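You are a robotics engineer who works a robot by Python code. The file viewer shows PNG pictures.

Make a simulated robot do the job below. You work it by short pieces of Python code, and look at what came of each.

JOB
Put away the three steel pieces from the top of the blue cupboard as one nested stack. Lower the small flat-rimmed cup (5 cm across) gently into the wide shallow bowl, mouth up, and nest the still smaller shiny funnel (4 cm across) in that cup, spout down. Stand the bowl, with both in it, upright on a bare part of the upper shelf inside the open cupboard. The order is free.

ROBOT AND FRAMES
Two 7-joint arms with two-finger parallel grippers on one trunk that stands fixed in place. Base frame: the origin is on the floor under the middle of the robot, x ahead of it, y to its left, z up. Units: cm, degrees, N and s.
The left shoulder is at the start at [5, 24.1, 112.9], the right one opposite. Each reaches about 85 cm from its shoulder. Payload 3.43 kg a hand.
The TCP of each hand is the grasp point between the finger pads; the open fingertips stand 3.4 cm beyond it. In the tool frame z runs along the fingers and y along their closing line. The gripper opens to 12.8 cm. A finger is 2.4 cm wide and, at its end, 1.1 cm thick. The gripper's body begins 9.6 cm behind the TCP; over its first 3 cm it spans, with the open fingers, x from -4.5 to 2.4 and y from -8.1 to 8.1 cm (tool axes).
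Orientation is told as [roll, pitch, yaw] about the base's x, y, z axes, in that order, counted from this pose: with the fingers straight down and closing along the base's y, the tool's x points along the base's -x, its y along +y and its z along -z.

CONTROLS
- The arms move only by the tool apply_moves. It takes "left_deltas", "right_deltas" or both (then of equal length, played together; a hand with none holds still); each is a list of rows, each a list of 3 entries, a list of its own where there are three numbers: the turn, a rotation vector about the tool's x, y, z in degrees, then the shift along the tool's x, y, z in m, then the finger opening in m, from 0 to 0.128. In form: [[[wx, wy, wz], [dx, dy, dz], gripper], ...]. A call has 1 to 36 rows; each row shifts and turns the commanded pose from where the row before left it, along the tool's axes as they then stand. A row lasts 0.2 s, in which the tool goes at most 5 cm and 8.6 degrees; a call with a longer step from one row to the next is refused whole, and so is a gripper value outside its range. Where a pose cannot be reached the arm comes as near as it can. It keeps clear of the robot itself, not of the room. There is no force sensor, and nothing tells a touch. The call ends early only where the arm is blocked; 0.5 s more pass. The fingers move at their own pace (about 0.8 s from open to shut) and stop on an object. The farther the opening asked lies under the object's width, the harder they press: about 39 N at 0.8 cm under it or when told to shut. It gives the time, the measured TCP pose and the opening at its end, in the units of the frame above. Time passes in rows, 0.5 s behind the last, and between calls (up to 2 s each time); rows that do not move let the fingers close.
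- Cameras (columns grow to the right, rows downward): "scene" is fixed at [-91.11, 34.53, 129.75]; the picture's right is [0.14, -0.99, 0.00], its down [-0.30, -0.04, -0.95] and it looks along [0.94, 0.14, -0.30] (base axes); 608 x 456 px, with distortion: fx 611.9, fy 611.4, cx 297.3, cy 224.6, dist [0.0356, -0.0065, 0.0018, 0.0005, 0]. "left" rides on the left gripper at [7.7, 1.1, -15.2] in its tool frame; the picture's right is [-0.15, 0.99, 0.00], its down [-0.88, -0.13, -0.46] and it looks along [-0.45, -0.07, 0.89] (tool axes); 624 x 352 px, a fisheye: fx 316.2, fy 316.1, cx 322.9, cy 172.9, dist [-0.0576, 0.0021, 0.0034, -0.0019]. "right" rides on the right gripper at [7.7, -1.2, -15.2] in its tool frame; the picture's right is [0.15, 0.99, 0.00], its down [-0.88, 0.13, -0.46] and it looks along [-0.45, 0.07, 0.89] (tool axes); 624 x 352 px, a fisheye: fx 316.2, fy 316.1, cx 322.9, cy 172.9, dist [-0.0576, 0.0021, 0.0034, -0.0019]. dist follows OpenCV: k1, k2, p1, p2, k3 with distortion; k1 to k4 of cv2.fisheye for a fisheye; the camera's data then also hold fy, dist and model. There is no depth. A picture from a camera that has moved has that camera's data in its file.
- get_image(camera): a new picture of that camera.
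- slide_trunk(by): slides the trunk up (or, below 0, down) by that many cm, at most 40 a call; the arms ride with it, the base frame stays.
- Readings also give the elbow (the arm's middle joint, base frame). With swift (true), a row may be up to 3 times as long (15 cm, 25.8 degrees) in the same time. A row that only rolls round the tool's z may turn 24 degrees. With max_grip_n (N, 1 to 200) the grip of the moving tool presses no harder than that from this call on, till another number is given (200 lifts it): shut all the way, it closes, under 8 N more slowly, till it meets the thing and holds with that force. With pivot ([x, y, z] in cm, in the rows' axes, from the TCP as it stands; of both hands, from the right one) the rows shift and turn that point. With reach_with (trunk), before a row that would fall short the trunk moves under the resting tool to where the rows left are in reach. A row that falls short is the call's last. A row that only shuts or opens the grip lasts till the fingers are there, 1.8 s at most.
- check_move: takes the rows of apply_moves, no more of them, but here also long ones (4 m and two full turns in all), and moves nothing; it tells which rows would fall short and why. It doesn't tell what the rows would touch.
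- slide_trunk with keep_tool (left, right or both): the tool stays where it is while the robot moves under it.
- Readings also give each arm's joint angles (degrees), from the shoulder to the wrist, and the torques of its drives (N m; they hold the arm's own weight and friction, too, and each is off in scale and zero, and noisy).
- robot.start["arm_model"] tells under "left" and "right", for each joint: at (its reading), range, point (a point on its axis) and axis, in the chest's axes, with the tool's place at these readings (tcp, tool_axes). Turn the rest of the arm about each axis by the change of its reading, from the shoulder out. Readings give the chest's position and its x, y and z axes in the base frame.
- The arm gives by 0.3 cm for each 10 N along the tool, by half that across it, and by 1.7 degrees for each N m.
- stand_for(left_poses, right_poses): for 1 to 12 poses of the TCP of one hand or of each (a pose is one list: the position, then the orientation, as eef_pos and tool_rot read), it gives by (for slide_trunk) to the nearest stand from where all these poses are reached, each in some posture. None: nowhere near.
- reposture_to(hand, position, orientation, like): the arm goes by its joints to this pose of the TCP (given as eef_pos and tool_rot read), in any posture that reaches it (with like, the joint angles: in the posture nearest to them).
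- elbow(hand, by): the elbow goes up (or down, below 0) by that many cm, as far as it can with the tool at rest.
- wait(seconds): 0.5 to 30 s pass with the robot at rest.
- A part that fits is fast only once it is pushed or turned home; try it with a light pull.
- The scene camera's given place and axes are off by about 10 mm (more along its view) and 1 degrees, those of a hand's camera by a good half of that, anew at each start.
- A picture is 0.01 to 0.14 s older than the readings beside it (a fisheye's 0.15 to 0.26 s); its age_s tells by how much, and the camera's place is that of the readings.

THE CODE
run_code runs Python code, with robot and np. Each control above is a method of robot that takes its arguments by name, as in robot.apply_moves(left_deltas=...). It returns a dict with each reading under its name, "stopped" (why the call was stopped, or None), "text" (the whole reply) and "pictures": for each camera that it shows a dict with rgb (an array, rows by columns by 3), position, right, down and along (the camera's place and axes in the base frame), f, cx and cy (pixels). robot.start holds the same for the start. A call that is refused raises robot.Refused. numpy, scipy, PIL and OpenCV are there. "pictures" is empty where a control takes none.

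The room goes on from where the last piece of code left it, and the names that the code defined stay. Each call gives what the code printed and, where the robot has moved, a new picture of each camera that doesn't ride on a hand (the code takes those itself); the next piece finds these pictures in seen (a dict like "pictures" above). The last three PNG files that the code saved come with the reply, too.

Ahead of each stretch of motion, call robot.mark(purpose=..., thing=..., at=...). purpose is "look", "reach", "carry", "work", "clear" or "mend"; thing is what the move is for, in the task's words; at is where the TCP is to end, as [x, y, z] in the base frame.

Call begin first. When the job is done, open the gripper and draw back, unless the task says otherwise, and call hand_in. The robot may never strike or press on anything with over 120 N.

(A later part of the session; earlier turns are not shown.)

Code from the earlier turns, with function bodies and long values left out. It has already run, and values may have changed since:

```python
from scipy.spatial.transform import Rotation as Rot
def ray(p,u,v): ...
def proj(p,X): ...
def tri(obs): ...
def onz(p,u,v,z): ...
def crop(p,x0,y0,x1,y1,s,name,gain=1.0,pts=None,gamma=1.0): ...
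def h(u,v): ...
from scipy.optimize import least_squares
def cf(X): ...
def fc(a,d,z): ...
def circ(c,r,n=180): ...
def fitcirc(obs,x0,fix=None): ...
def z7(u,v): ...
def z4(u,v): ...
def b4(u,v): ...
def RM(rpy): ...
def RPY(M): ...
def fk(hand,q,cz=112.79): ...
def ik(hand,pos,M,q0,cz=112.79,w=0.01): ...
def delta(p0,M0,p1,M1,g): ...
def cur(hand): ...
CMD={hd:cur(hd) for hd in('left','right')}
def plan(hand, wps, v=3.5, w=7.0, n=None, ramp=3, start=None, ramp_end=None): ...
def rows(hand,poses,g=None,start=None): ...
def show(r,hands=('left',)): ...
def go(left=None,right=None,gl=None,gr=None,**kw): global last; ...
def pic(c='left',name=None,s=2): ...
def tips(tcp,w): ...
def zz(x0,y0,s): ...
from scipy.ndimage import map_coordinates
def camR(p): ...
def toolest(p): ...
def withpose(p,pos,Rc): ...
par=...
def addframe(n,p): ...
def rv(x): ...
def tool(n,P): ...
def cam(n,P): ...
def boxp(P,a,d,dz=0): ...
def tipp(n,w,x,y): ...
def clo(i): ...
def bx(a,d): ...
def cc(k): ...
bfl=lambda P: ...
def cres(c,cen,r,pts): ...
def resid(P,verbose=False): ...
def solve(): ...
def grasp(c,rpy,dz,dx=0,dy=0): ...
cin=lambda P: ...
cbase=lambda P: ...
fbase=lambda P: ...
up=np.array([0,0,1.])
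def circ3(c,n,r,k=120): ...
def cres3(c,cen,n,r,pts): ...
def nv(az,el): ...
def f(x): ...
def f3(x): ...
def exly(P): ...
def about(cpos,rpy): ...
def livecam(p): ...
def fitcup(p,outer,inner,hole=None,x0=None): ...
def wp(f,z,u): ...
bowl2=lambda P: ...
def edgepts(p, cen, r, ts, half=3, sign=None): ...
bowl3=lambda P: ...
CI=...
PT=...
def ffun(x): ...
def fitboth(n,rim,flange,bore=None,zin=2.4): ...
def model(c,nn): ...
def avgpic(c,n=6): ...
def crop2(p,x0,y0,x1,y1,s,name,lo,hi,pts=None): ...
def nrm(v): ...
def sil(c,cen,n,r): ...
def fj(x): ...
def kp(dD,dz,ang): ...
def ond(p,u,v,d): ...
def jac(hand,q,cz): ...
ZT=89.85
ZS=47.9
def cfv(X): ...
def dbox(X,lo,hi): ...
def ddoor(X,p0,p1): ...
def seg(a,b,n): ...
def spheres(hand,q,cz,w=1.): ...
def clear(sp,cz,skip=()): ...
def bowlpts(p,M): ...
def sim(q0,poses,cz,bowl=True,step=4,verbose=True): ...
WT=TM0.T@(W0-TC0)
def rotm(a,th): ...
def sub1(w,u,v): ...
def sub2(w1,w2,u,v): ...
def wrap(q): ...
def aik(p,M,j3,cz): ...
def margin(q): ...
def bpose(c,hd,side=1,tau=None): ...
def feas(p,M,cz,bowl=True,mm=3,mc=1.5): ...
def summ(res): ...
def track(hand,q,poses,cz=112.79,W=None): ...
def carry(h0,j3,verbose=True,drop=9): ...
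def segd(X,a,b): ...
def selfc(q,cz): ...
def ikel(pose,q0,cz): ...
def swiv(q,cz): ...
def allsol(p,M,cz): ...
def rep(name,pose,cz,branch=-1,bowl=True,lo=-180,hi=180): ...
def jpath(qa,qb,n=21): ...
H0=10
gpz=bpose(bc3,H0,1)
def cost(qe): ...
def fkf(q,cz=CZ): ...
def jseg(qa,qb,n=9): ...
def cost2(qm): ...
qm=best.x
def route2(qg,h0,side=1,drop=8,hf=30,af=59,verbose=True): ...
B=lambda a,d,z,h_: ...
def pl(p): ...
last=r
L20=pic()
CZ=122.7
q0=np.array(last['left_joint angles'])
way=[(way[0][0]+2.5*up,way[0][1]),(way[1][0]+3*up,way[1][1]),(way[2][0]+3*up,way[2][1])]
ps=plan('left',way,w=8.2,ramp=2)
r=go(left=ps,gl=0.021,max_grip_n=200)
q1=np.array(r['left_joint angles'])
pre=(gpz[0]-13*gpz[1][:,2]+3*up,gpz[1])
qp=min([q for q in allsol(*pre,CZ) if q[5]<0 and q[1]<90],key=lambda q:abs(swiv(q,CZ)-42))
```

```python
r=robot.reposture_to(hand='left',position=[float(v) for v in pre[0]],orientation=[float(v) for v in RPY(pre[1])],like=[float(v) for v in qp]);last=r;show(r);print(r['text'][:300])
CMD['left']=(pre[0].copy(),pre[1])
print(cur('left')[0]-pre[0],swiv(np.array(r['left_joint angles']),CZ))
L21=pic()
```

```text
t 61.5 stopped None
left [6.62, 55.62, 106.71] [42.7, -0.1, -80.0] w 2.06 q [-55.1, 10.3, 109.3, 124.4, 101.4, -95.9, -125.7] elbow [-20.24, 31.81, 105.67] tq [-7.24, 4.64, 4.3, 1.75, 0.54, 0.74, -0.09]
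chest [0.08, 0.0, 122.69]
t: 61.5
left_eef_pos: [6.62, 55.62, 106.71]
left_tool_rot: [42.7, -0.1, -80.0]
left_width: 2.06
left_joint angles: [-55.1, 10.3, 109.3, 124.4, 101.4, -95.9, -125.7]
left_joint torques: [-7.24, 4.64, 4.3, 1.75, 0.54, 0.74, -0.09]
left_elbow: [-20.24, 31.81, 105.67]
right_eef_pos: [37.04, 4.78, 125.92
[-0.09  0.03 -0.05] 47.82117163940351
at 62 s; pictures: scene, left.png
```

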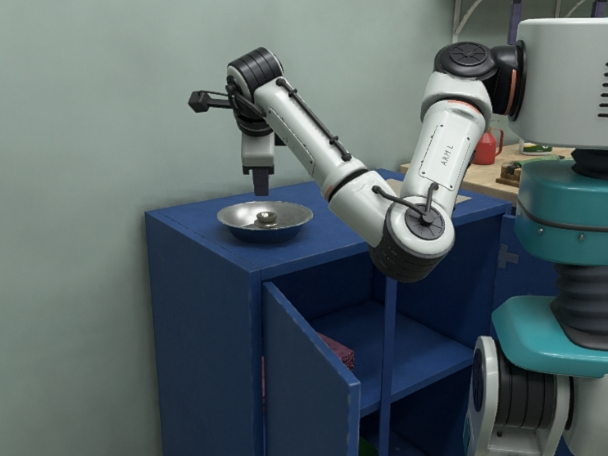

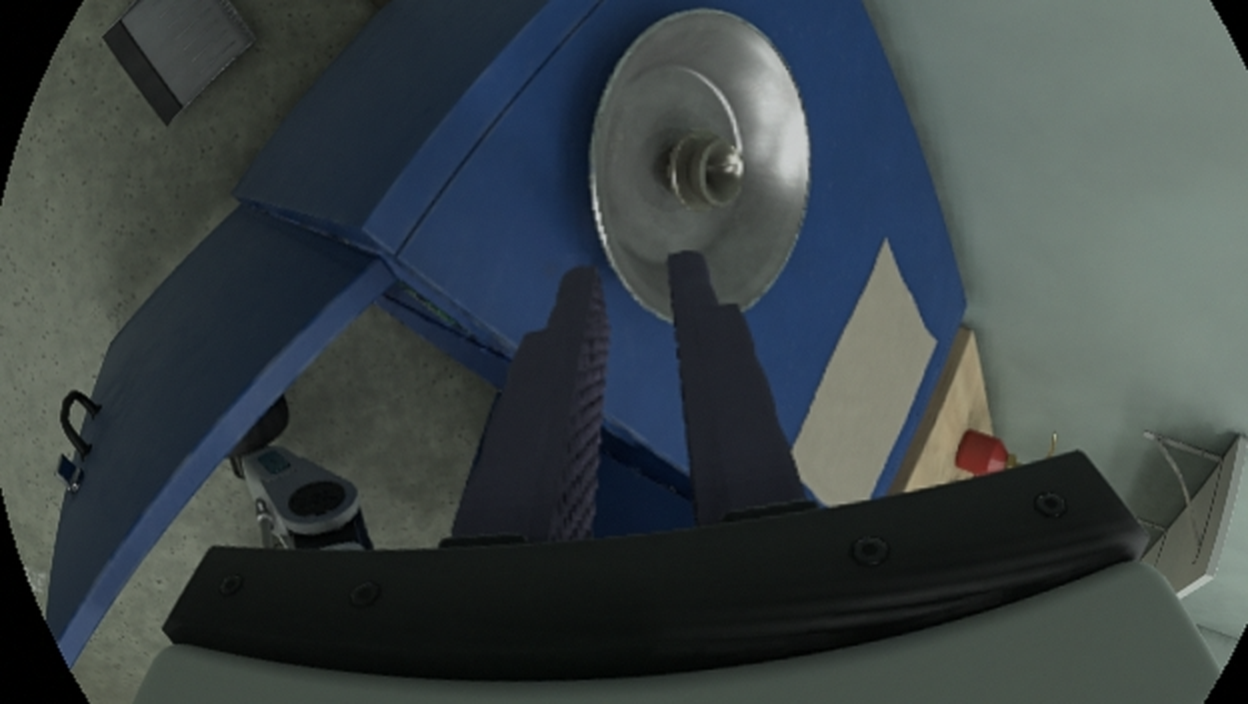

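```python
addframe('L21',L21);addframe('L20',L20)
par['bowl4']=par['bowl3'].copy()
bowl4=lambda P:(np.r_[P['bowl4'],P['box'][5]+P['bowl'][2]],P['bowl'][3])
for n in('L20','L21'):
    e=edgepts(cam(n,par),*bowl4(par),range(0,360,12),4);print(n,len(e));CI.append((n,bowl4,e,0.8))
PT+=[('L21',bx(0,0),h(362,231),.8),('L21',clo(0),h(886,239),.7),('L21',clo(3),h(938,341),.8),('L21',bx(1,1),h(967,302),1.),('L20',clo(0),h(288,327),.7),('L20',clo(1),h(62,91),.7),('L20',clo(3),h(124,379),.8),('L20',bx(1,1),h(153,427),.8)]
solve()
ZT=par['box'][5];bc3=np.r_[par['bowl4'],ZT]
gpz=bpose(bc3,H0,1)
key=[(gpz[0]-6*gpz[1][:,2],gpz[1]),gpz,B(15,15,ZT+2,H0-2),B(24,14.5,ZT+2.5,-6),B(33,13,ZT+2.5,-20),B(42,9,ZT+2.5,-34),B(51,3,ZT+2.5,-47),B(56,-3,ZT+2.2,-55),B(59.5,-9,ZT+1.8,-62),B(60,-11.7,ZT+1.2,-64),B(60,-12.3,ZT-0.5,-63),B(60,-12.5,ZT-5,-55),B(60,-12.3,78,-42),B(59.5,-8,71,-31),B(59,-1.5,65,-12),B(59.5,8,60,12),B(59,14.5,ZS+8,28)]
print(robot.check_move(left_deltas=rows('left',key))['text'])
```

```text
L20 21
L21 25
pt L [227. 176.] [1.24 1.08]
pt L1 [260. 172.] [1.33 0.51]
pt L1 [381. 121.] [-1.52 -0.55]
pt L1 [384. 153.] [-1.1   2.49]
pt S [261. 107.] [-1.89 -0.17]
pt L5 [377. 122.] [-1.42 -0.49]
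ci L1 [126.  -0.] [-0.43 -1.62  0.7   1.91 -1.01 -0.83]
ci L1 [190.  -0.] [0.21 1.1  0.81]
ci L4 [159. 115.] [ 0.19 -0.2   1.24 -0.59  0.03  0.8   0.8   0.23 -0.95 -0.45]
ci L11 [290. 126.] [ 0.55  0.99 -0.15 -1.51 -0.89 -0.52  0.16 -0.63]
ci L7 [ 60. 195.] [ 0.52  1.05  0.26 -0.08]
ci L10 [165. 132.] [-0.74  0.73 -0.18  0.07  1.71 -1.83 -0.08]
ci L10 [287. 150.] [-0.32  1.31 -0.14  0.18 -0.26]
li L1 [-0.51 -1.62  1.13]
li L [ 2.54  1.28 -0.18]
mt [-0.29  0.17  0.2 ] +- [0.03 0.04 0.05]
mr [-0.49  0.13  0.17] +- [0.06 0.07 0.07]
St [-0.35  0.46  1.03] +- [0.29 0.29 0.25]
Sr [-0.35  0.7   0.26] +- [0.11 0.11 0.13]
Rt [-0.5  -0.01  0.21] +- [0.33 0.26 0.28]
Rr [ 0.72  0.51 -0.19] +- [0.3  0.34 0.2 ]
box [  4.61  57.51 -44.98  74.75  44.85  89.84] +- [0.06 0.05 0.08 0.19 0.08 0.06]
bowl [25.52 58.54  4.29  9.73] +- [0.04 0.04 0.05 0.02]
bfl [0.39 6.49] +- [0.09 0.04]
cup [40.12 81.83  2.08  2.61] +- [0.08 0.08 0.09 0.01]
fun [56.53 65.12  2.56  2.1 ] +- [0.07 0.05 0.05 0.02]
cl [56.24 50.35 39.03 30.41 59.07 13.56 76.4  33.66] +- [0.07 0.05 0.09 0.08 0.22 0.15 0.17 0.12]
cin [1.27] +- [0.01]
cb [1.66] +- [0.07]
fb [1.06] +- [0.04]
ly [ 34.31  71.49  92.36 248.89  26.98] +- [0.06 0.07 0.06 1.07 0.89]
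hd [1.7] +- [0.18]
bowl2 [24.72 58.69] +- [0.07 0.07]
cup2 [24.85 58.79 92.47] +- [0.07 0.08 0.13]
cup3 [25.19 58.63 92.47] +- [0.09 0.07 0.13]
bowl3 [24.61 58.73] +- [0.07 0.06]
bowl4 [24.64 58.81] +- [0.06 0.05]
left hand would fall short: row 16 (row 16: the arm would meet the robot's body; short by 8.0 cm and 21.0 degrees; another posture of the arm reaches the last pose; with reach_with the robot looks for a place from which the rows are in reach)
at 62 s; pictures: scene
```

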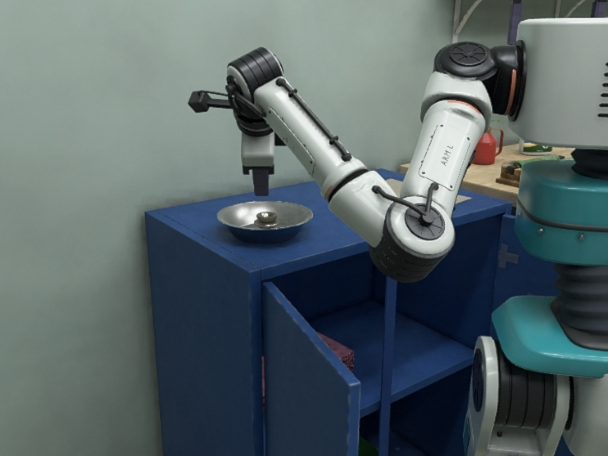

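```python
qc=np.array(last['left_joint angles'])
tr=track('left',qc,plan('left',key[:2]),CZ);qg=tr[-1][0];print('grasp',np.round(qg),swiv(qg,CZ))
w1=key[2:10];w2=key[10:14];w3=[B(59,-1.5,65,-12),B(60,8,60,12),B(60,14.5,ZS+8,26)]
p1=plan('left',w1,start=gpz,v=2.5);tr1=track('left',qg,p1,CZ);print('edge',np.round(tr1[-1][0]),swiv(tr1[-1][0],CZ),fkf(tr1[-1][0],CZ)[2][3])
p2=plan('left',w2,start=w1[-1],v=2.5);tr2=track('left',tr1[-1][0],p2,CZ);print('mouth',np.round(tr2[-1][0]),swiv(tr2[-1][0],CZ),fkf(tr2[-1][0],CZ)[2][3])
def withsw(pose,sw,cz=CZ): return min([q for q in allsol(*pose,cz) if q[5]<0 and q[1]<90],key=lambda q:abs(swiv(q,cz)-sw))
for sw in(50,65,80,95):
    qq=withsw(w1[-1],sw);print('edge sw',sw,np.round(qq),fkf(qq,CZ)[2][3])
    tr=sim(qq,plan('left',w2+w3,start=w1[-1],v=2.5),CZ,step=8)
for sw in(50,65,80):
    qq=withsw(w2[-1],sw);print('mouth sw',sw,np.round(qq),fkf(qq,CZ)[2][3])
    tr=sim(qq,plan('left',w3,start=w2[-1],v=2.5),CZ,step=8)
```

```text
grasp [ -42.    9.   83.  123.   77.  -83. -130.] 46.20868474260782
edge [  -4.   40.   -3.  139.   67.  -81. -114.] 44.34995728068536 [ 5.22 44.16 98.98]
mouth [ -32.   15.  -12.  122.   19.  -46. -108.] 14.641576609573093 [-9.19 31.84 96.18]
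edge sw 50 [  -4.   45.   -5.  139.   68.  -77. -112.] [  5.51  45.93 100.6 ]
0 [  -5.   45.   -5.  139.   67.  -76. -113.] err 0.0 elb [  9.  -8. 100.] W [ 27.  29. 112.] ('body', 'top') 7.2
8 [ -31.   21.  -15.  126.   20.  -49. -105.] err 0.0 elb [  7. -25.  97.] W [19. 23. 95.] ('wrist', 'torso') 2.1
16 [-11. -22.  10.  83. -31. -27. -75.] err 0.0 elb [ 29. -34.  94.] W [29. 15. 81.] ('elbow', 'torso') -10.2
20 [  5. -22.  18.  60. -62. -25. -40.] err 0.0 elb [ 35. -28.  94.] W [35. 14. 78.] ('elbow', 'torso') -9.8
[(-10.2, 16, ('elbow', 'torso')), (-8.2, 17, ('fore', 'torso')), (1.1, 12, ('wrist', 'torso')), (1.7, 12, ('bowl', 'doorR')), (2.0, 9, ('cam', 'top')), (2.6, 10, ('body', 'torso'))]
edge sw 65 [  -0.   59.  -14.  139.   71.  -63. -107.] [  6.93  50.44 106.33]
0 [  -1.   59.  -14.  139.   70.  -63. -107.] err 0.0 elb [  7.  -4. 106.] W [ 27.  29. 112.] ('body', 'top') 7.2
8 [-27.  32. -23. 126.  15. -45. -90.] err 0.0 elb [  5. -20.  98.] W [19. 23. 95.] ('wrist', 'torso') 2.1
16 [-12. -16.   3.  83. -34. -30. -65.] err 0.0 elb [ 27. -32.  93.] W [29. 15. 81.] ('elbow', 'torso') -7.6
20 [  5. -22.  18.  60. -62. -25. -40.] err 0.0 elb [ 35. -28.  94.] W [35. 14. 78.] ('elbow', 'torso') -9.8
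[(-10.0, 18, ('elbow', 'torso')), (-8.1, 18, ('fore', 'torso')), (1.1, 12, ('wrist', 'torso')), (1.7, 12, ('bowl', 'doorR')), (2.0, 9, ('cam', 'top')), (2.6, 10, ('body', 'torso'))]
edge sw 80 [  13.   72.  -32.  139.   73.  -50. -102.] [  9.06  53.26 112.77]
0 [  12.   72.  -32.  139.   71.  -49. -101.] err 0.0 elb [  6.   0. 113.] W [ 27.  29. 112.] ('body', 'top') 7.2
8 [-18.  44. -36. 126.   7. -43. -69.] err 0.0 elb [  5. -13. 100.] W [19. 23. 95.] ('wrist', 'torso') 2.1
16 [-10.  -1. -15.  83. -35. -39. -42.] err 0.0 elb [ 22. -27.  92.] W [29. 15. 81.] ('fore', 'torso') -1.8
20 [  3.  -8.  -7.  60. -51. -37. -24.] err 0.0 elb [ 30. -24.  92.] W [35. 14. 78.] ('elbow', 'torso') -3.5
[(-3.5, 20, ('elbow', 'torso')), (-3.1, 19, ('fore', 'torso')), (1.1, 12, ('wrist', 'torso')), (1.7, 12, ('bowl', 'doorR')), (2.0, 9, ('cam', 'top')), (2.6, 10, ('body', 'torso'))]
edge sw 95 [ 64.  80. -88. 139.  73. -36. -95.] [ 11.77  54.26 119.52]
0 [ 63.  79. -88. 139.  71. -35. -94.] err 0.0 elb [  7.   3. 119.] W [ 27.  29. 112.] ('body', 'top') 7.1
8 [ 22.  59. -85. 126. -12. -44. -25.] err 0.0 elb [ 11.  -0. 107.] W [19. 23. 95.] ('wrist', 'torso') 2.1
16 [ 16.  28. -69.  83. -21. -59.   4.] err 0.0 elb [21. -8. 96.] W [29. 15. 81.] ('bowl', 'sideR') 2.7
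20 [ 21.  17. -65.  60. -20. -56.  11.] err 0.0 elb [ 27. -10.  95.] W [35. 14. 78.] ('bowl', 'sideR') 2.7
[(1.1, 12, ('wrist', 'torso')), (1.7, 12, ('bowl', 'doorR')), (2.0, 9, ('cam', 'top')), (2.0, 12, ('fore', 'torso')), (2.6, 10, ('body', 'torso')), (2.6, 17, ('bowl', 'sideR'))]
mouth sw 50 [-17.  43. -38. 122.   1. -40. -62.] [-0.42 44.43 99.84]
0 [-18.  42. -38. 121.  -0. -40. -62.] err 0.0 elb [  6. -13. 100.] W [19. 23. 92.] ('wrist', 'torso') 1.9
8 [ -8.   2. -19.  81. -36. -41. -36.] err 0.0 elb [ 22. -25.  92.] W [29. 15. 81.] ('fore', 'torso') -1.0
12 [  4.  -5. -12.  60. -48. -39. -21.] err 0.0 elb [ 29. -23.  92.] W [35. 14. 78.] ('elbow', 'torso') -2.0
[(-2.0, 11, ('fore', 'torso')), (-2.0, 12, ('elbow', 'torso')), (1.0, 3, ('wrist', 'torso')), (1.9, 3, ('bowl', 'doorR')), (2.0, 0, ('cam', 'top')), (2.5, 1, ('body', 'torso'))]
mouth sw 65 [ -3.  52. -56. 122.  -7. -41. -42.] [  4.96  47.52 102.29]
0 [ -4.  51. -56. 121.  -8. -41. -41.] err 0.0 elb [  7.  -7. 102.] W [19. 23. 92.] ('wrist', 'torso') 1.9
8 [  0.  16. -40.  81. -30. -51. -16.] err 0.0 elb [ 20. -17.  93.] W [29. 15. 81.] ('fore', 'torso') 2.5
12 [  9.   7. -36.  60. -36. -48.  -6.] err 0.0 elb [ 27. -17.  92.] W [35. 14. 78.] ('bowl', 'sideR') 2.7
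[(1.0, 3, ('wrist', 'torso')), (1.9, 3, ('bowl', 'doorR')), (1.9, 3, ('fore', 'torso')), (2.0, 0, ('cam', 'top')), (2.5, 1, ('body', 'torso')), (2.6, 9, ('bowl', 'sideR'))]
mouth sw 80 [ 17.  57. -80. 122. -15. -44. -23.] [ 10.76  48.97 104.99]
0 [ 16.  56. -80. 121. -16. -44. -22.] err 0.0 elb [ 10.  -2. 105.] W [19. 23. 92.] ('wrist', 'torso') 1.9
8 [ 14.  26. -65.  81. -22. -58.   3.] err 0.0 elb [21. -9. 95.] W [29. 15. 81.] ('bowl', 'sideR') 2.7
12 [ 19.  16. -62.  60. -22. -55.   9.] err 0.0 elb [ 27. -11.  94.] W [35. 14. 78.] ('bowl', 'sideR') 2.7
[(1.0, 3, ('wrist', 'torso')), (1.9, 3, ('bowl', 'doorR')), (1.9, 3, ('fore', 'torso')), (2.0, 0, ('cam', 'top')), (2.5, 1, ('body', 'torso')), (2.6, 9, ('bowl', 'sideR'))]
at 62 s; pictures: none, as the robot has not moved
```

```python
zt=gpz[1][:,2]
robot.mark(purpose='reach',thing='wide shallow bowl',at=[float(v) for v in gpz[0]])
r=go(left=plan('left',[(gpz[0]-4.8*zt,gpz[1])],v=2.8))
L22=avgpic('left',2)
c22,t22,M22=livecam(L22)
ptsb=np.vstack([circ(bc3+4.29*up,9.73,90)])
crop(L22,240,20,440,220,5,'a.png',1.4,pts=proj(c22,ptsb))
e_=-np.array([np.cos(np.radians(H0)),np.sin(np.radians(H0)),0])
for r_,z_ in[(9.73,4.15),(8.2,3),(7.35,1.6)]:print(M22.T@(bc3+r_*e_+z_*up-t22))
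```

```text
left rows 7 pos err [-0.02 -0.04  0.08] rot err [-0.06 -0.21  0.  ]
t 63.4 stopped None
left [12.16, 56.57, 97.79] [42.7, -0.1, -80.0] w 2.06 q [-46.3, 8.0, 90.9, 124.7, 84.9, -86.8, -129.8] elbow [-17.19, 30.27, 101.45] tq [-5.61, 4.72, 3.8, 3.87, 0.37, 0.7, -0.12]
chest [0.08, 0.0, 122.69]
[ 0.06 -0.39  4.71]
[ 0.06 -0.04  6.59]
[ 0.07 -0.37  8.2 ]
at 63 s; pictures: scene, a.png
```

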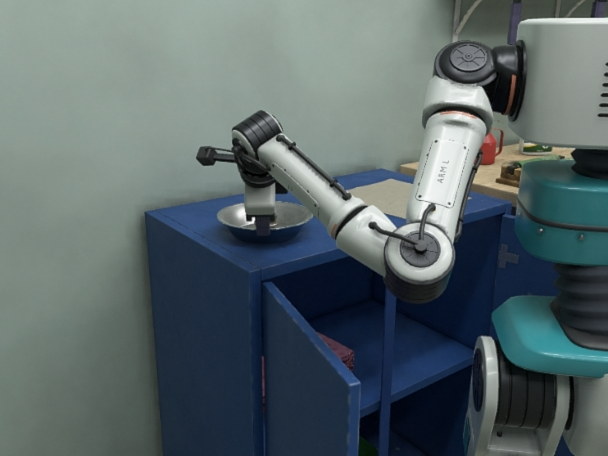

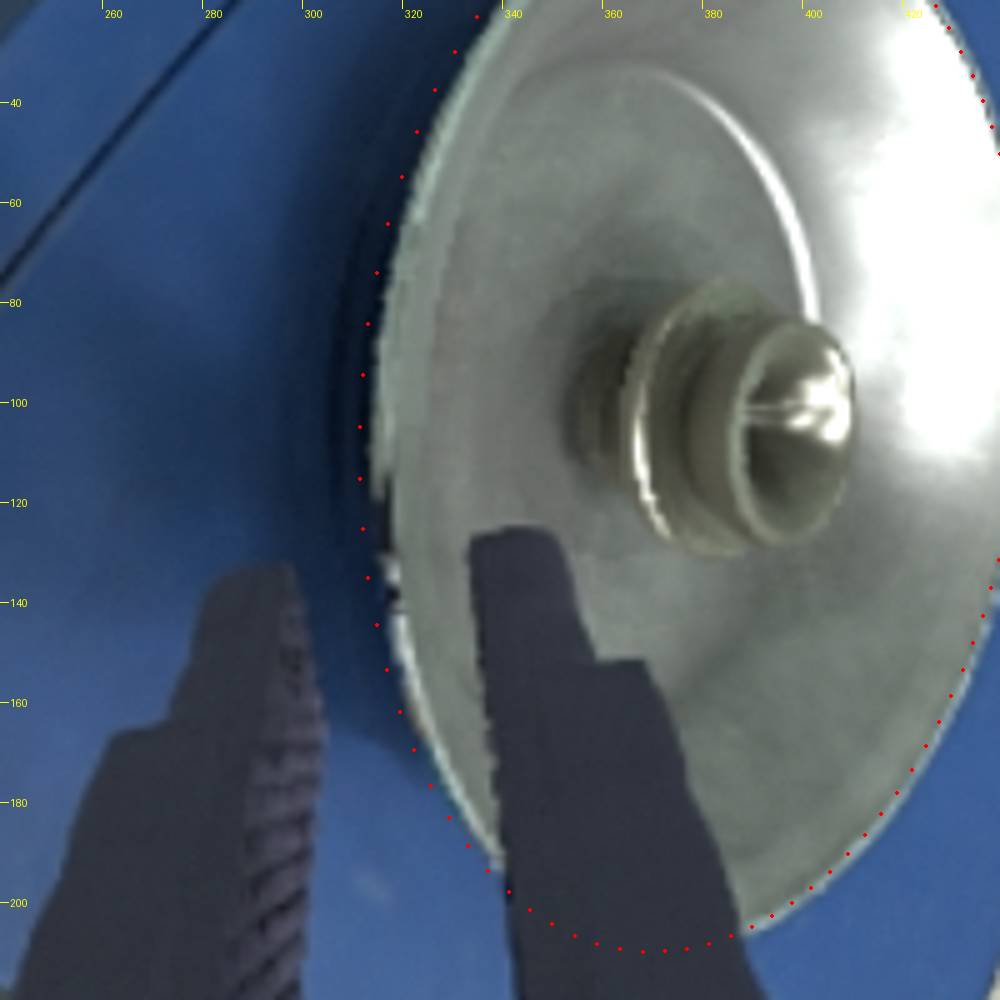

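```python
g=gpz[0]+0.15*gpz[1][:,1]
r=go(left=plan('left',[(g,gpz[1])],v=1.5,ramp=2))
L23=pic(name='b.png')
r=go(left=[CMD['left']]*2,gl=[0.011,0.0])
L24=pic()
S24=robot.get_image(camera='scene')['pictures']['scene'];crop(S24,200,170,330,260,8,'a.png',1.4)
```

```text
left rows 6 pos err [ 0.02 -0.03 -0.09] rot err [-0.06 -0.21  0.  ]
t 64.9 stopped None
left [15.51, 57.17, 94.18] [42.7, -0.1, -80.0] w 2.06 q [-42.5, 9.2, 82.7, 122.7, 77.6, -82.4, -129.7] elbow [-15.14, 30.88, 100.07] tq [-4.51, 5.93, 4.06, 4.09, 0.44, 0.69, -0.15]
chest [0.08, 0.0, 122.69]
left rows 2 pos err [-0.04  0.02 -0.03] rot err [0.23 0.45 0.2 ]
t 65.9 stopped None
left [15.45, 57.22, 94.24] [42.1, 0.3, -79.8] w 0.61 q [-42.8, 9.3, 82.6, 123.2, 77.1, -82.5, -129.2] elbow [-15.33, 31.07, 100.4] tq [-4.81, 5.7, 3.27, 4.48, 0.52, 0.38, 0.01]
chest [0.09, -0.01, 122.69]
at 66 s; pictures: scene, b.png, left.png, a.png
```

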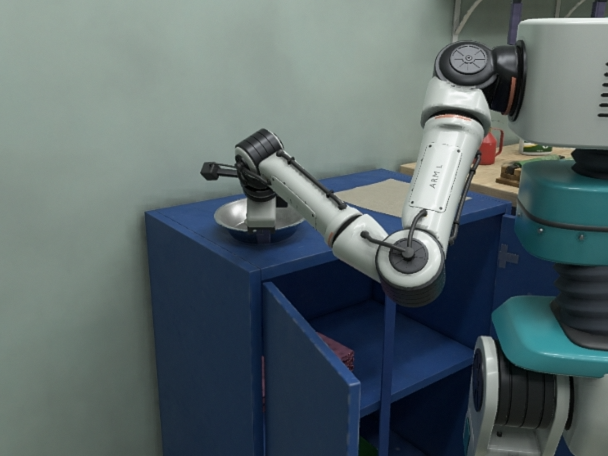

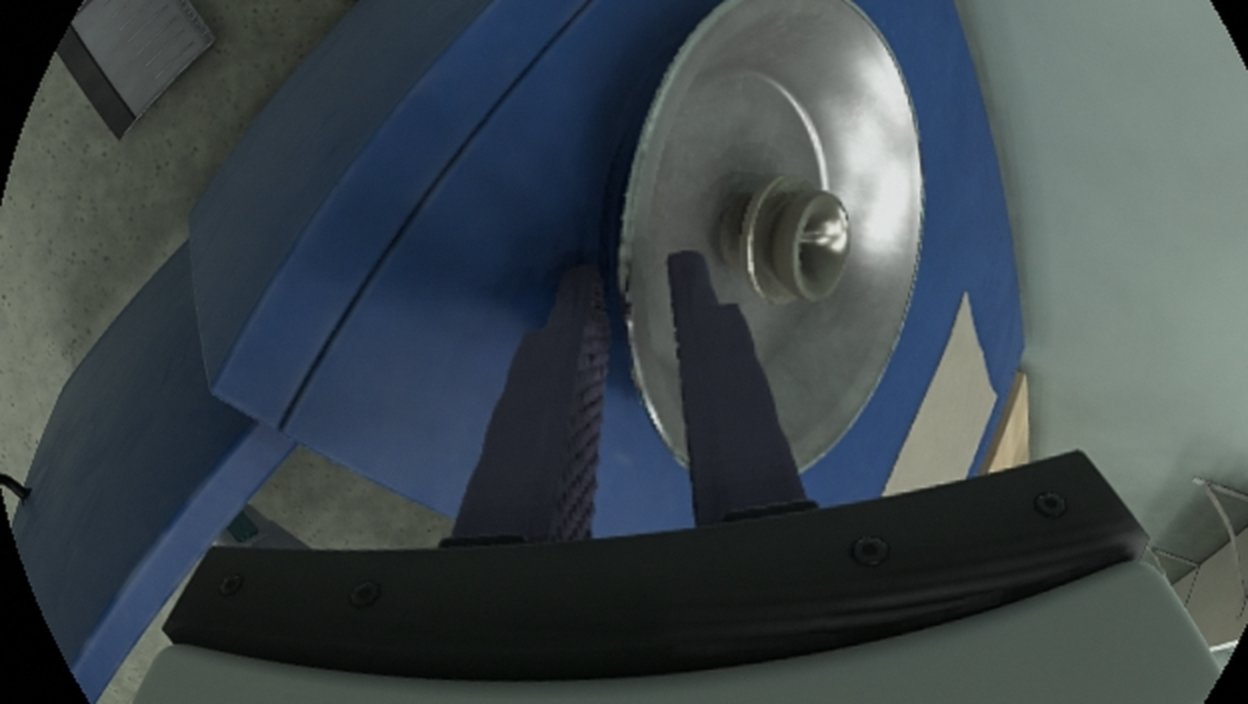

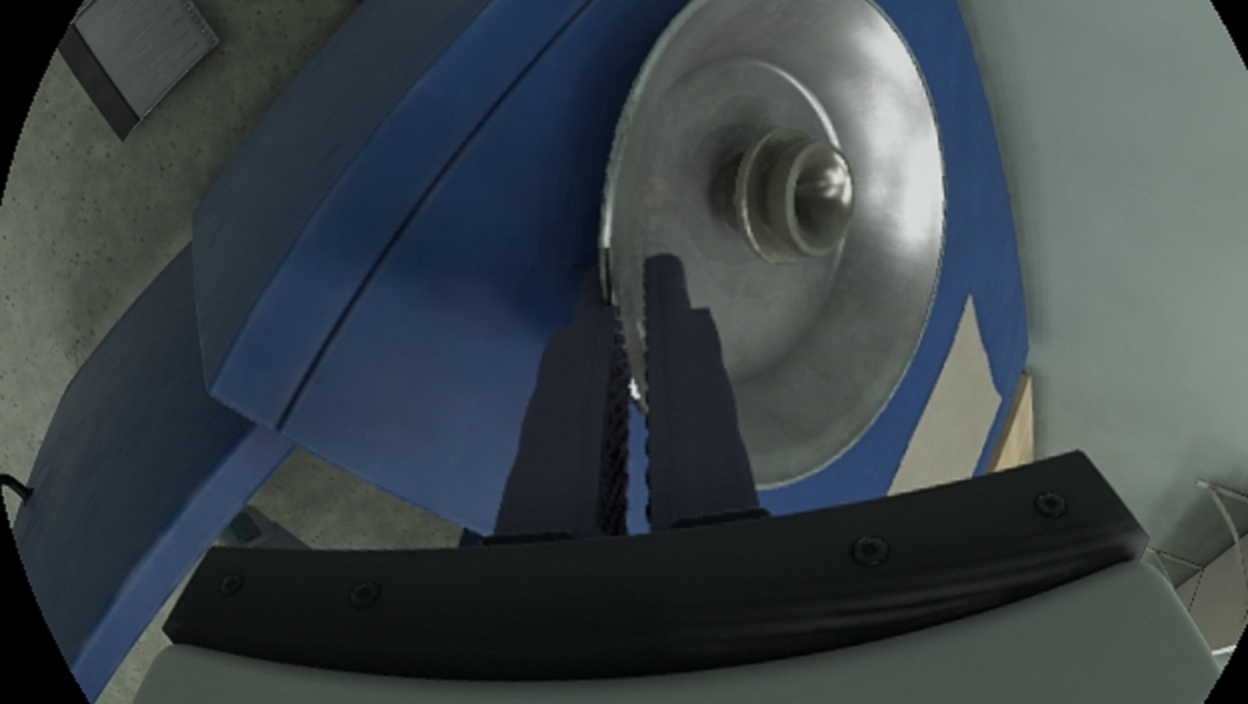

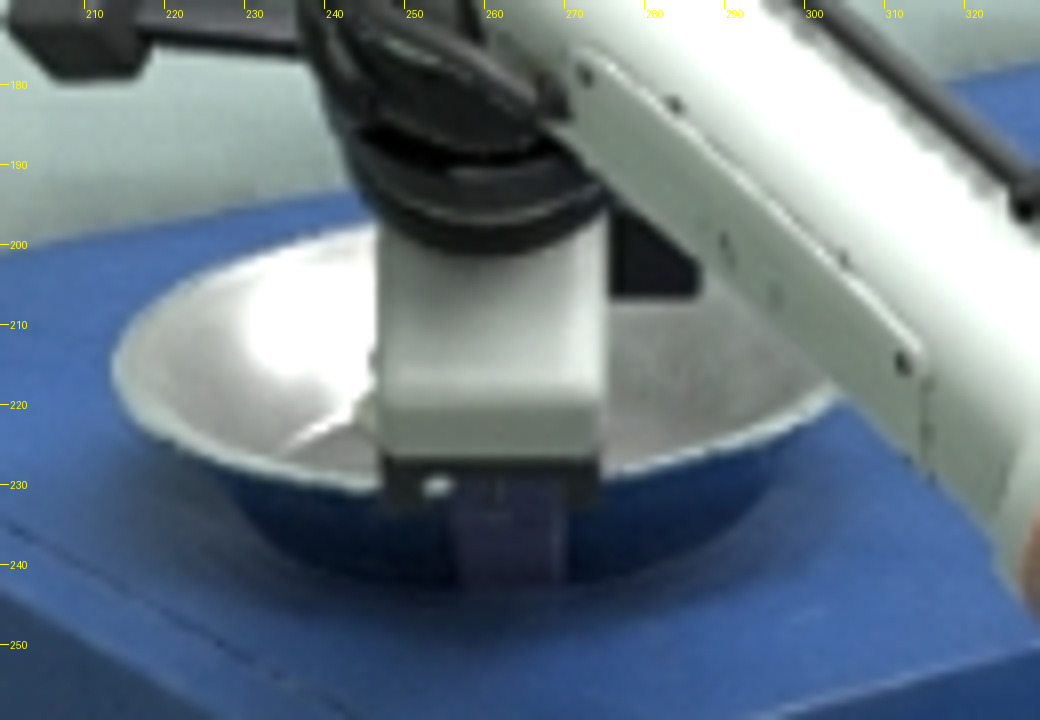

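```python
def edge3(p,cen,n,r,step=4,half=5,thr=0.1):
    out=[];img=p['rgb'].astype(float);q=proj(p,circ3(cen,n,r,180));c0=proj(p,cen)[0]
    for i in range(0,180,step):
        m=q[i];t=q[(i+1)%180]-q[i-1];nn=np.array([t[1],-t[0]]);nn/=np.linalg.norm(nn)
        if nn@(m-c0)<0:nn=-nn
        s=np.arange(-half,half+.01,.25);xy=m+np.outer(s,nn)
        if xy.min()<1 or xy[:,0].max()>img.shape[1]-2 or xy[:,1].max()>img.shape[0]-2:continue
        v=np.array([map_coordinates(img[...,k],[xy[:,1],xy[:,0]],order=1) for k in range(3)])
        b=(v[2]-v[0])/(v.sum(0)+20)
        if b[-3:].mean()-b[:3].mean()<thr or b[:3].mean()>0.04:continue
        rch=v[0];mid=(b[:3].mean()+b[-3:].mean())/2;j=np.argmax(b>mid)
        if j==0:continue
        out.append(m+nn*(s[j-1]+.25*(mid-b[j-1])/(b[j]-b[j-1])))
    return np.array(out)
def fitbowl(p,x0,man=None,name=None,extra=None,R_=9.75):
    c,t,M=livecam(p);x=np.array(x0,float)
    if man is not None:
        x=least_squares(lambda x:cres3(c,x[:3],[x[3],x[4],1],R_,man),x).x
    for it in range(2):
        e=edge3(c,x[:3],[x[3],x[4],1],R_)
        s=least_squares(lambda x:np.r_[cres3(c,x[:3],[x[3],x[4],1],R_,e),extra(x) if extra else []],x,loss='soft_l1');x=s.x
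    n=nrm([x[3],x[4],1]);print('pts',len(e),'rms %.2f'%s.fun.std(),'rim centre',x[:3],'n',n,'tilt %.1f'%np.degrees(np.arccos(n[2])),'tool',M.T@(x[:3]-t),M.T@n)
    if name:crop(p,270,0,520,280,4,name,1.3,pts=np.vstack([proj(c,circ3(x[:3],n,R_,60))]))
    return M.T@(x[:3]-t),M.T@n,x
b23=fitbowl(L23,np.r_[bc3+4.29*up,0,0],man=[h(619,260),h(660,80),h(925,200),h(880,375),h(815,462),h(670,445),h(870,20)])
b24=fitbowl(L24,np.r_[bc3+4.29*up,0,0],man=[h(599,230),h(640,70),h(946,200),h(900,400),h(780,488),h(890,15),h(685,5)],name='a.png')
cS=cam('S',par);x=b24[2];crop(S24,200,170,330,260,8,'b.png',1.4,pts=proj(cS,circ3(x[:3],[x[3],x[4],1],9.73,60)))
```

```text
pts 32 rms 0.37 rim centre [24.93 58.78 94.  ] n [-0.01  0.    1.  ] tilt 0.4 tool [-0.08  6.89  6.61] [ 0.    0.67 -0.74]
pts 28 rms 0.14 rim centre [24.46 59.27 94.57] n [-0.08  0.02  1.  ] tilt 5.0 tool [0.44 7.   5.89] [ 0.04  0.61 -0.79]
at 66 s; pictures: a.png, b.png
```

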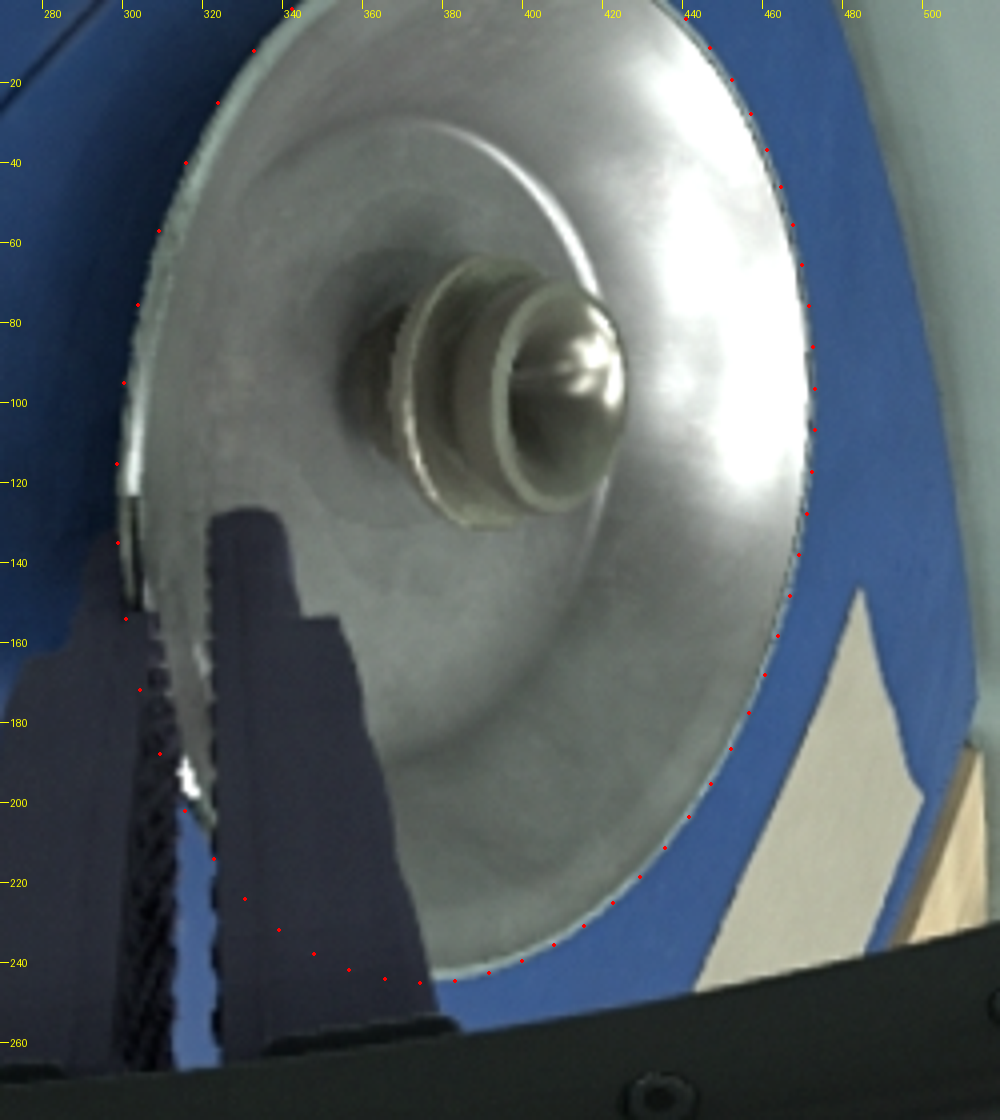

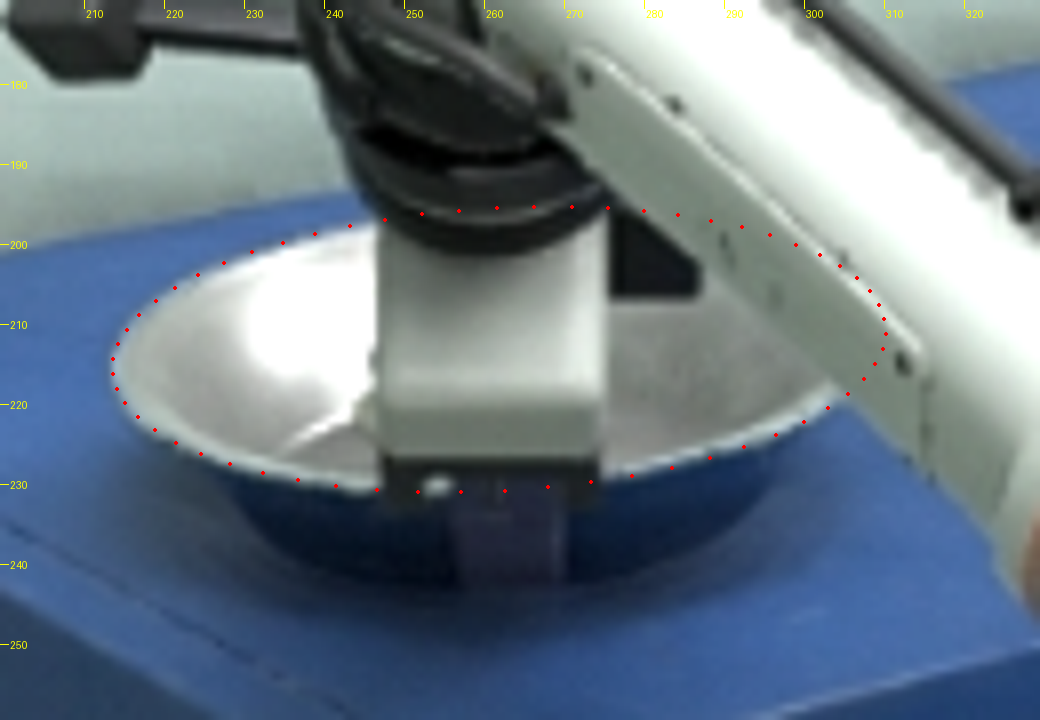

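```python
def setgrip(cT,nT):
    global ML,baseT,nTT
    nTT=nrm(nT);baseT=np.array(cT)-4.29*nTT
    M=RM([38,0,-90]);n=M@nTT;ax=np.cross(n,up);ML=Rot.from_rotvec(ax/np.linalg.norm(ax)*np.arcsin(np.linalg.norm(ax))).as_matrix()@M
def B(a,d,z,h_):
    M=Rot.from_euler('z',h_,degrees=True).as_matrix()@ML;return (fc(a,d,z)-M@baseT,M)
def bowlpts(p,M):
    c=p+M@baseT;n=M@nTT;return np.vstack([circ3(c+4.3*n,n,9.8,24),circ3(c,n,6.5,16)])
setgrip(b24[0],b24[1]);print(RPY(ML),ML@baseT,ML@(WT-baseT))
a0,d0,z0=cf(CMD['left'][0]+CMD['left'][1]@baseT);print(a0,d0,z0)
ps=plan('left',[B(a0+0.3,d0,ZT+1.6,H0-0.5),B(a0+4,d0-0.3,ZT+2.5,H0-6)],v=1.0,w=2.2,ramp=3)
print(min(bowlpts(*p_)[:,2].min() for p_ in ps)-ZT)
robot.mark(purpose='carry',thing='wide shallow bowl with cup and funnel',at=[float(v) for v in B(59.5,14.5,ZS,26)[0]])
r=go(left=ps)
L25=pic()
t,M=cur('left');b25=fitbowl(L25,np.r_[t+M@b24[0],0,0],name='a.png')
```

```text
[ 37.64   2.41 -90.01] [ 9.14  0.45 -4.66] [-23.55  -1.24  23.33]
13.175913539726992 15.380907948481576 90.38594872248491
0.045367915842803086
left rows 9 pos err [ 0.07 -0.01  0.01] rot err [-0.2  -0.18  0.3 ]
t 68.2 stopped None
left [18.4, 54.96, 97.01] [37.8, 2.2, -85.7] w 0.61 q [-44.2, 16.2, 81.1, 129.0, 76.1, -87.3, -122.1] elbow [-14.92, 34.86, 101.34] tq [-2.32, 6.62, 4.95, 4.5, 0.68, 1.53, -0.17]
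chest [0.09, 0.03, 122.68]
pts 29 rms 0.17 rim centre [27.44 56.17 96.61] n [0. 0. 1.] tilt 0.3 tool [0.46 7.   5.89] [ 0.04  0.61 -0.79]
at 68 s; pictures: scene, left.png, a.png
```

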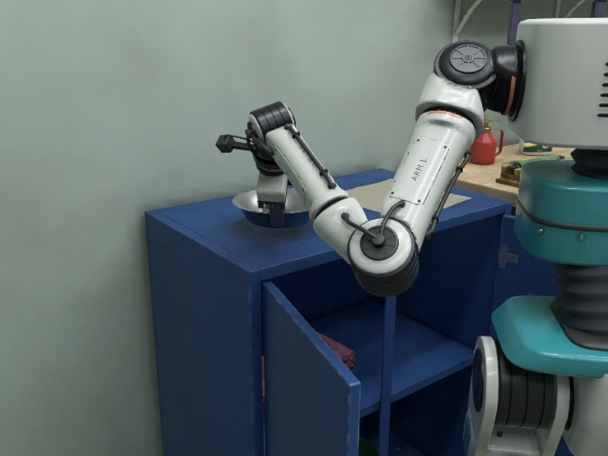

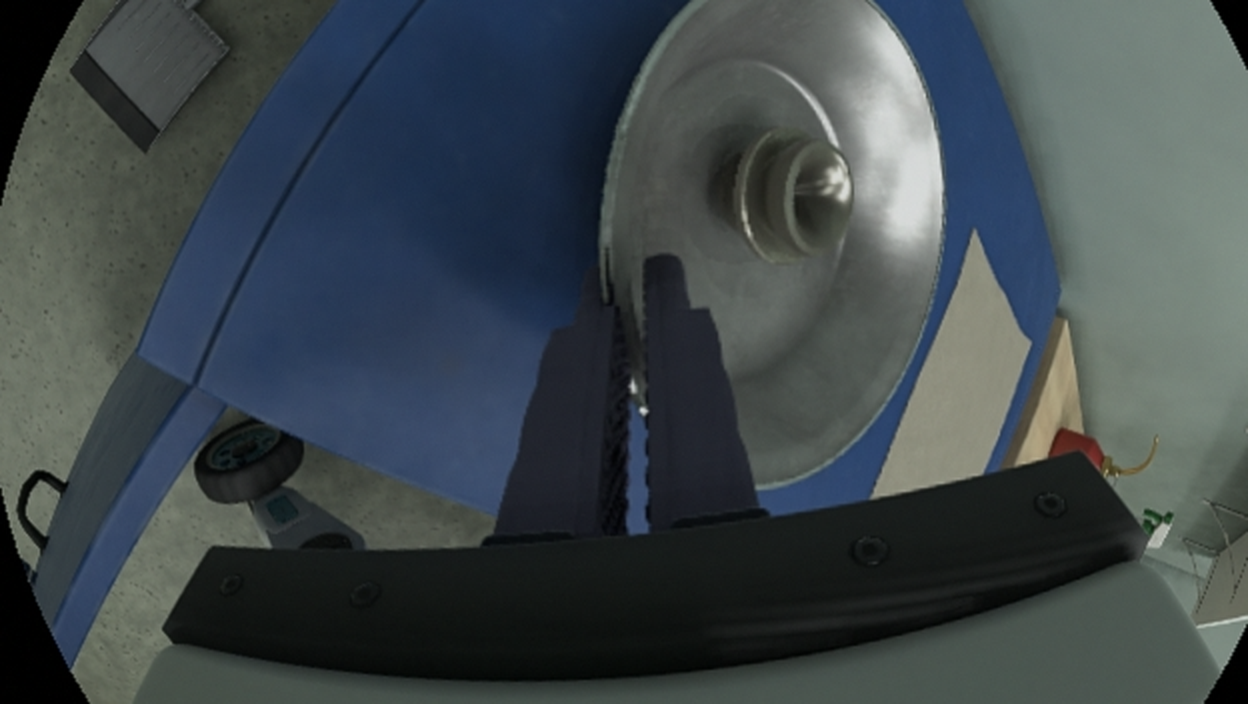

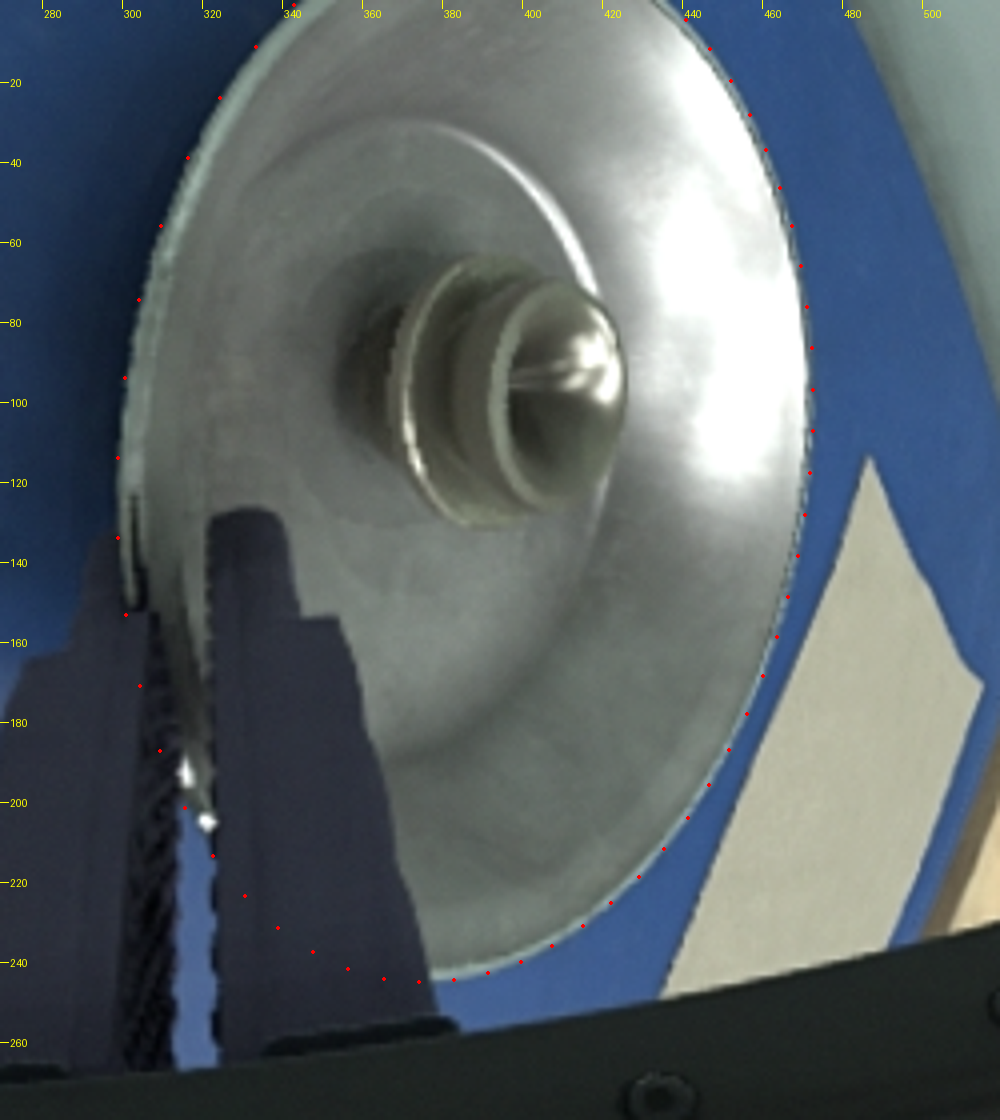

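```python
qc=np.array(last['left_joint angles'])
w1=[B(33,13.5,ZT+2.5,-20),B(50,4,ZT+2.5,-47),B(58,-7,ZT+2.1,-62),B(59.5,-12,ZT+1.2,-66)]
w2=[B(59.5,-12.6,ZT-1.5,-63),B(59.5,-12.7,ZT-6,-54),B(59.5,-12.2,78,-41),B(59,-9,71,-30)]
w3=[B(58.5,-3.5,66,-14),B(59.3,5,61,8),B(59.5,12,57,22),B(59.5,14.5,ZS+8,26)]
p1=plan('left',w1,v=2.6,w=4.5,ramp=4);print(len(p1),robot.check_move(left_deltas=rows('left',p1))['text'])
tr=sim(qc,p1,CZ,step=6);print('j4',max(q[3] for q,e in tr),swiv(tr[-1][0],CZ))
for sw in(80,88,95):
    qq=withsw(w1[-1],sw);print('edge sw',sw,swiv(qq,CZ),np.round(qq),fkf(qq,CZ)[2][3])
    tr=sim(qq,plan('left',w2+w3,start=w1[-1],v=2.0,w=4.5),CZ,step=5);print('j4',max(q[3] for q,e in tr),np.min([selfc(q,CZ) for q,e in tr],0))
    cl=clear(spheres('left',tr[-1][0],CZ-8),CZ-8);print(sorted((round(float(v),1),k) for k,v in cl.items())[:5])
```

```text
23 every row is in reach
0 [ -44.   17.   80.  129.   76.  -87. -122.] err 0.0 elb [  2. -30. 102.] W [  4.  53. 116.] ('bowl', 'sideL') 8.6
6 [ -38.   29.   64.  130.   77.  -87. -123.] err 0.0 elb [  1. -22. 102.] W [ 14.  51. 116.] ('bowl', 'post') 5.4
12 [ -26.   45.   37.  132.   77.  -83. -119.] err 0.0 elb [  2. -13. 103.] W [ 24.  44. 116.] ('bowl', 'post') 3.3
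18 [  -3.   52.   -0.  137.   72.  -79. -111.] err 0.0 elb [  8.  -5. 103.] W [ 28.  32. 115.] ('bowl', 'doorR') 8.5
22 [   2.   48.  -11.  141.   65.  -80. -108.] err 0.0 elb [ 10.  -5. 102.] W [ 27.  28. 114.] ('elbow', 'top') 7.0
[(2.6, 10, ('bowl', 'post')), (3.7, 12, ('fing', 'post')), (7.0, 22, ('elbow', 'top')), (7.8, 21, ('bowl', 'doorR')), (8.0, 22, ('upper', 'top')), (8.5, 6, ('elbow', 'doorL'))]
j4 140.6944412460988 51.60103879619583
edge sw 80 79.3755920179937 [ 24.  72. -41. 141.  70. -56. -97.] [ 10.96  53.09 113.26]
0 [ 24.  71. -41. 141.  68. -56. -97.] err 0.0 elb [  8.   1. 113.] W [ 27.  28. 114.] ('bowl', 'doorR') 7.7
5 [  6.  62. -48. 141.  29. -55. -73.] err 0.0 elb [  7.  -2. 107.] W [ 22.  24. 106.] ('bowl', 'top') 2.9
10 [ -8.  47. -49. 128.  -0. -53. -57.] err 0.0 elb [  7.  -9. 100.] W [19. 20. 96.] ('wrist', 'torso') 0.1
15 [-12.  32. -43. 111. -15. -53. -43.] err 0.0 elb [ 10. -16.  96.] W [21. 18. 89.] ('fore', 'torso') 0.6
20 [ -4.  15. -37.  89. -25. -55. -30.] err 0.0 elb [ 19. -19.  92.] W [28. 14. 84.] ('fore', 'torso') 1.0
25 [  9.   5. -31.  63. -30. -52. -18.] err 0.0 elb [ 27. -18.  92.] W [36. 14. 79.] ('fore', 'torso') 2.3
26 [ 10.   5. -30.  62. -30. -51. -18.] err 0.0 elb [ 28. -17.  92.] W [36. 14. 79.] ('fore', 'torso') 2.4
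[(-0.3, 12, ('wrist', 'torso')), (0.6, 16, ('fore', 'torso')), (1.0, 11, ('body', 'torso')), (2.1, 16, ('bowl', 'doorR')), (2.4, 9, ('link', 'torso')), (2.8, 26, ('elbow', 'torso'))]
j4 142.08362924721413 [ 4.18  8.14 19.9 ]
[(0.9, ('fing', 'shelf')), (2.4, ('fore', 'torso')), (2.8, ('elbow', 'torso')), (4.8, ('cam', 'post')), (9.4, ('fore', 'post'))]
edge sw 88 88.29517800960272 [ 49.  76. -68. 141.  70. -48. -94.] [ 12.34  53.81 117.33]
0 [ 48.  76. -68. 141.  69. -48. -93.] err 0.0 elb [  8.   3. 117.] W [ 27.  28. 114.] ('bowl', 'doorR') 7.7
5 [ 30.  67. -74. 141.  25. -50. -59.] err 0.0 elb [  9.   2. 111.] W [ 22.  24. 106.] ('bowl', 'top') 2.9
10 [ 13.  54. -74. 128.  -5. -54. -37.] err 0.0 elb [ 10.  -3. 104.] W [19. 20. 96.] ('wrist', 'torso') 0.1
15 [  7.  42. -68. 111. -15. -58. -20.] err 0.0 elb [13. -7. 99.] W [21. 18. 89.] ('wrist', 'torso') 0.6
20 [ 10.  27. -61.  89. -17. -62. -10.] err 0.0 elb [ 19. -10.  95.] W [28. 14. 84.] ('bowl', 'sideR') 3.3
25 [ 18.  15. -56.  63. -16. -57.  -2.] err 0.0 elb [ 27. -11.  94.] W [36. 14. 79.] ('bowl', 'sideR') 3.2
26 [ 19.  15. -56.  62. -16. -57.  -2.] err 0.0 elb [ 27. -11.  94.] W [36. 14. 79.] ('bowl', 'sideR') 3.2
[(-0.3, 12, ('wrist', 'torso')), (0.6, 12, ('fore', 'torso')), (1.0, 11, ('body', 'torso')), (2.1, 16, ('bowl', 'doorR')), (2.4, 9, ('link', 'torso')), (2.9, 4, ('bowl', 'top'))]
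j4 142.0821116706119 [ 3.75  8.24 19.9 ]
[(0.9, ('fing', 'shelf')), (4.8, ('cam', 'post')), (5.2, ('elbow', 'top')), (6.2, ('upper', 'top')), (6.8, ('fore', 'post'))]
edge sw 95 95.07325880987398 [ 77.  77. -98. 141.  70. -42. -90.] [ 13.48  53.91 120.44]
0 [ 76.  77. -98. 141.  68. -41. -89.] err 0.0 elb [  9.   4. 120.] W [ 27.  28. 114.] ('bowl', 'doorR') 7.7
5 [  54.   68. -100.  141.   20.  -46.  -47.] err 0.0 elb [ 12.   4. 115.] W [ 22.  24. 106.] ('bowl', 'top') 2.9
10 [ 35.  55. -98. 128.  -8. -56. -21.] err 0.0 elb [ 14.   2. 107.] W [19. 20. 96.] ('wrist', 'torso') 0.1
15 [ 27.  45. -92. 111. -14. -62.  -4.] err 0.0 elb [ 17.  -2. 102.] W [21. 18. 89.] ('wrist', 'torso') 0.6
20 [ 26.  32. -84.  89.  -9. -65.   7.] err 0.0 elb [22. -4. 98.] W [28. 14. 84.] ('bowl', 'sideR') 3.3
25 [ 30.  20. -78.  63.  -4. -59.  11.] err 0.0 elb [28. -7. 97.] W [36. 14. 79.] ('fore', 'top') 3.1
26 [ 30.  19. -78.  62.  -4. -59.  11.] err 0.0 elb [29. -7. 97.] W [36. 14. 79.] ('fore', 'top') 3.0
[(-0.3, 12, ('wrist', 'torso')), (0.6, 12, ('fore', 'torso')), (1.0, 11, ('body', 'torso')), (2.1, 16, ('bowl', 'doorR')), (2.4, 9, ('link', 'torso')), (2.9, 4, ('bowl', 'top'))]
j4 142.08196958767138 [ 3.43  8.25 19.9 ]
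[(0.7, ('elbow', 'top')), (0.9, ('fing', 'shelf')), (1.7, ('upper', 'top')), (2.7, ('fore', 'top')), (4.1, ('fore', 'post'))]
at 68 s; pictures: scene
```

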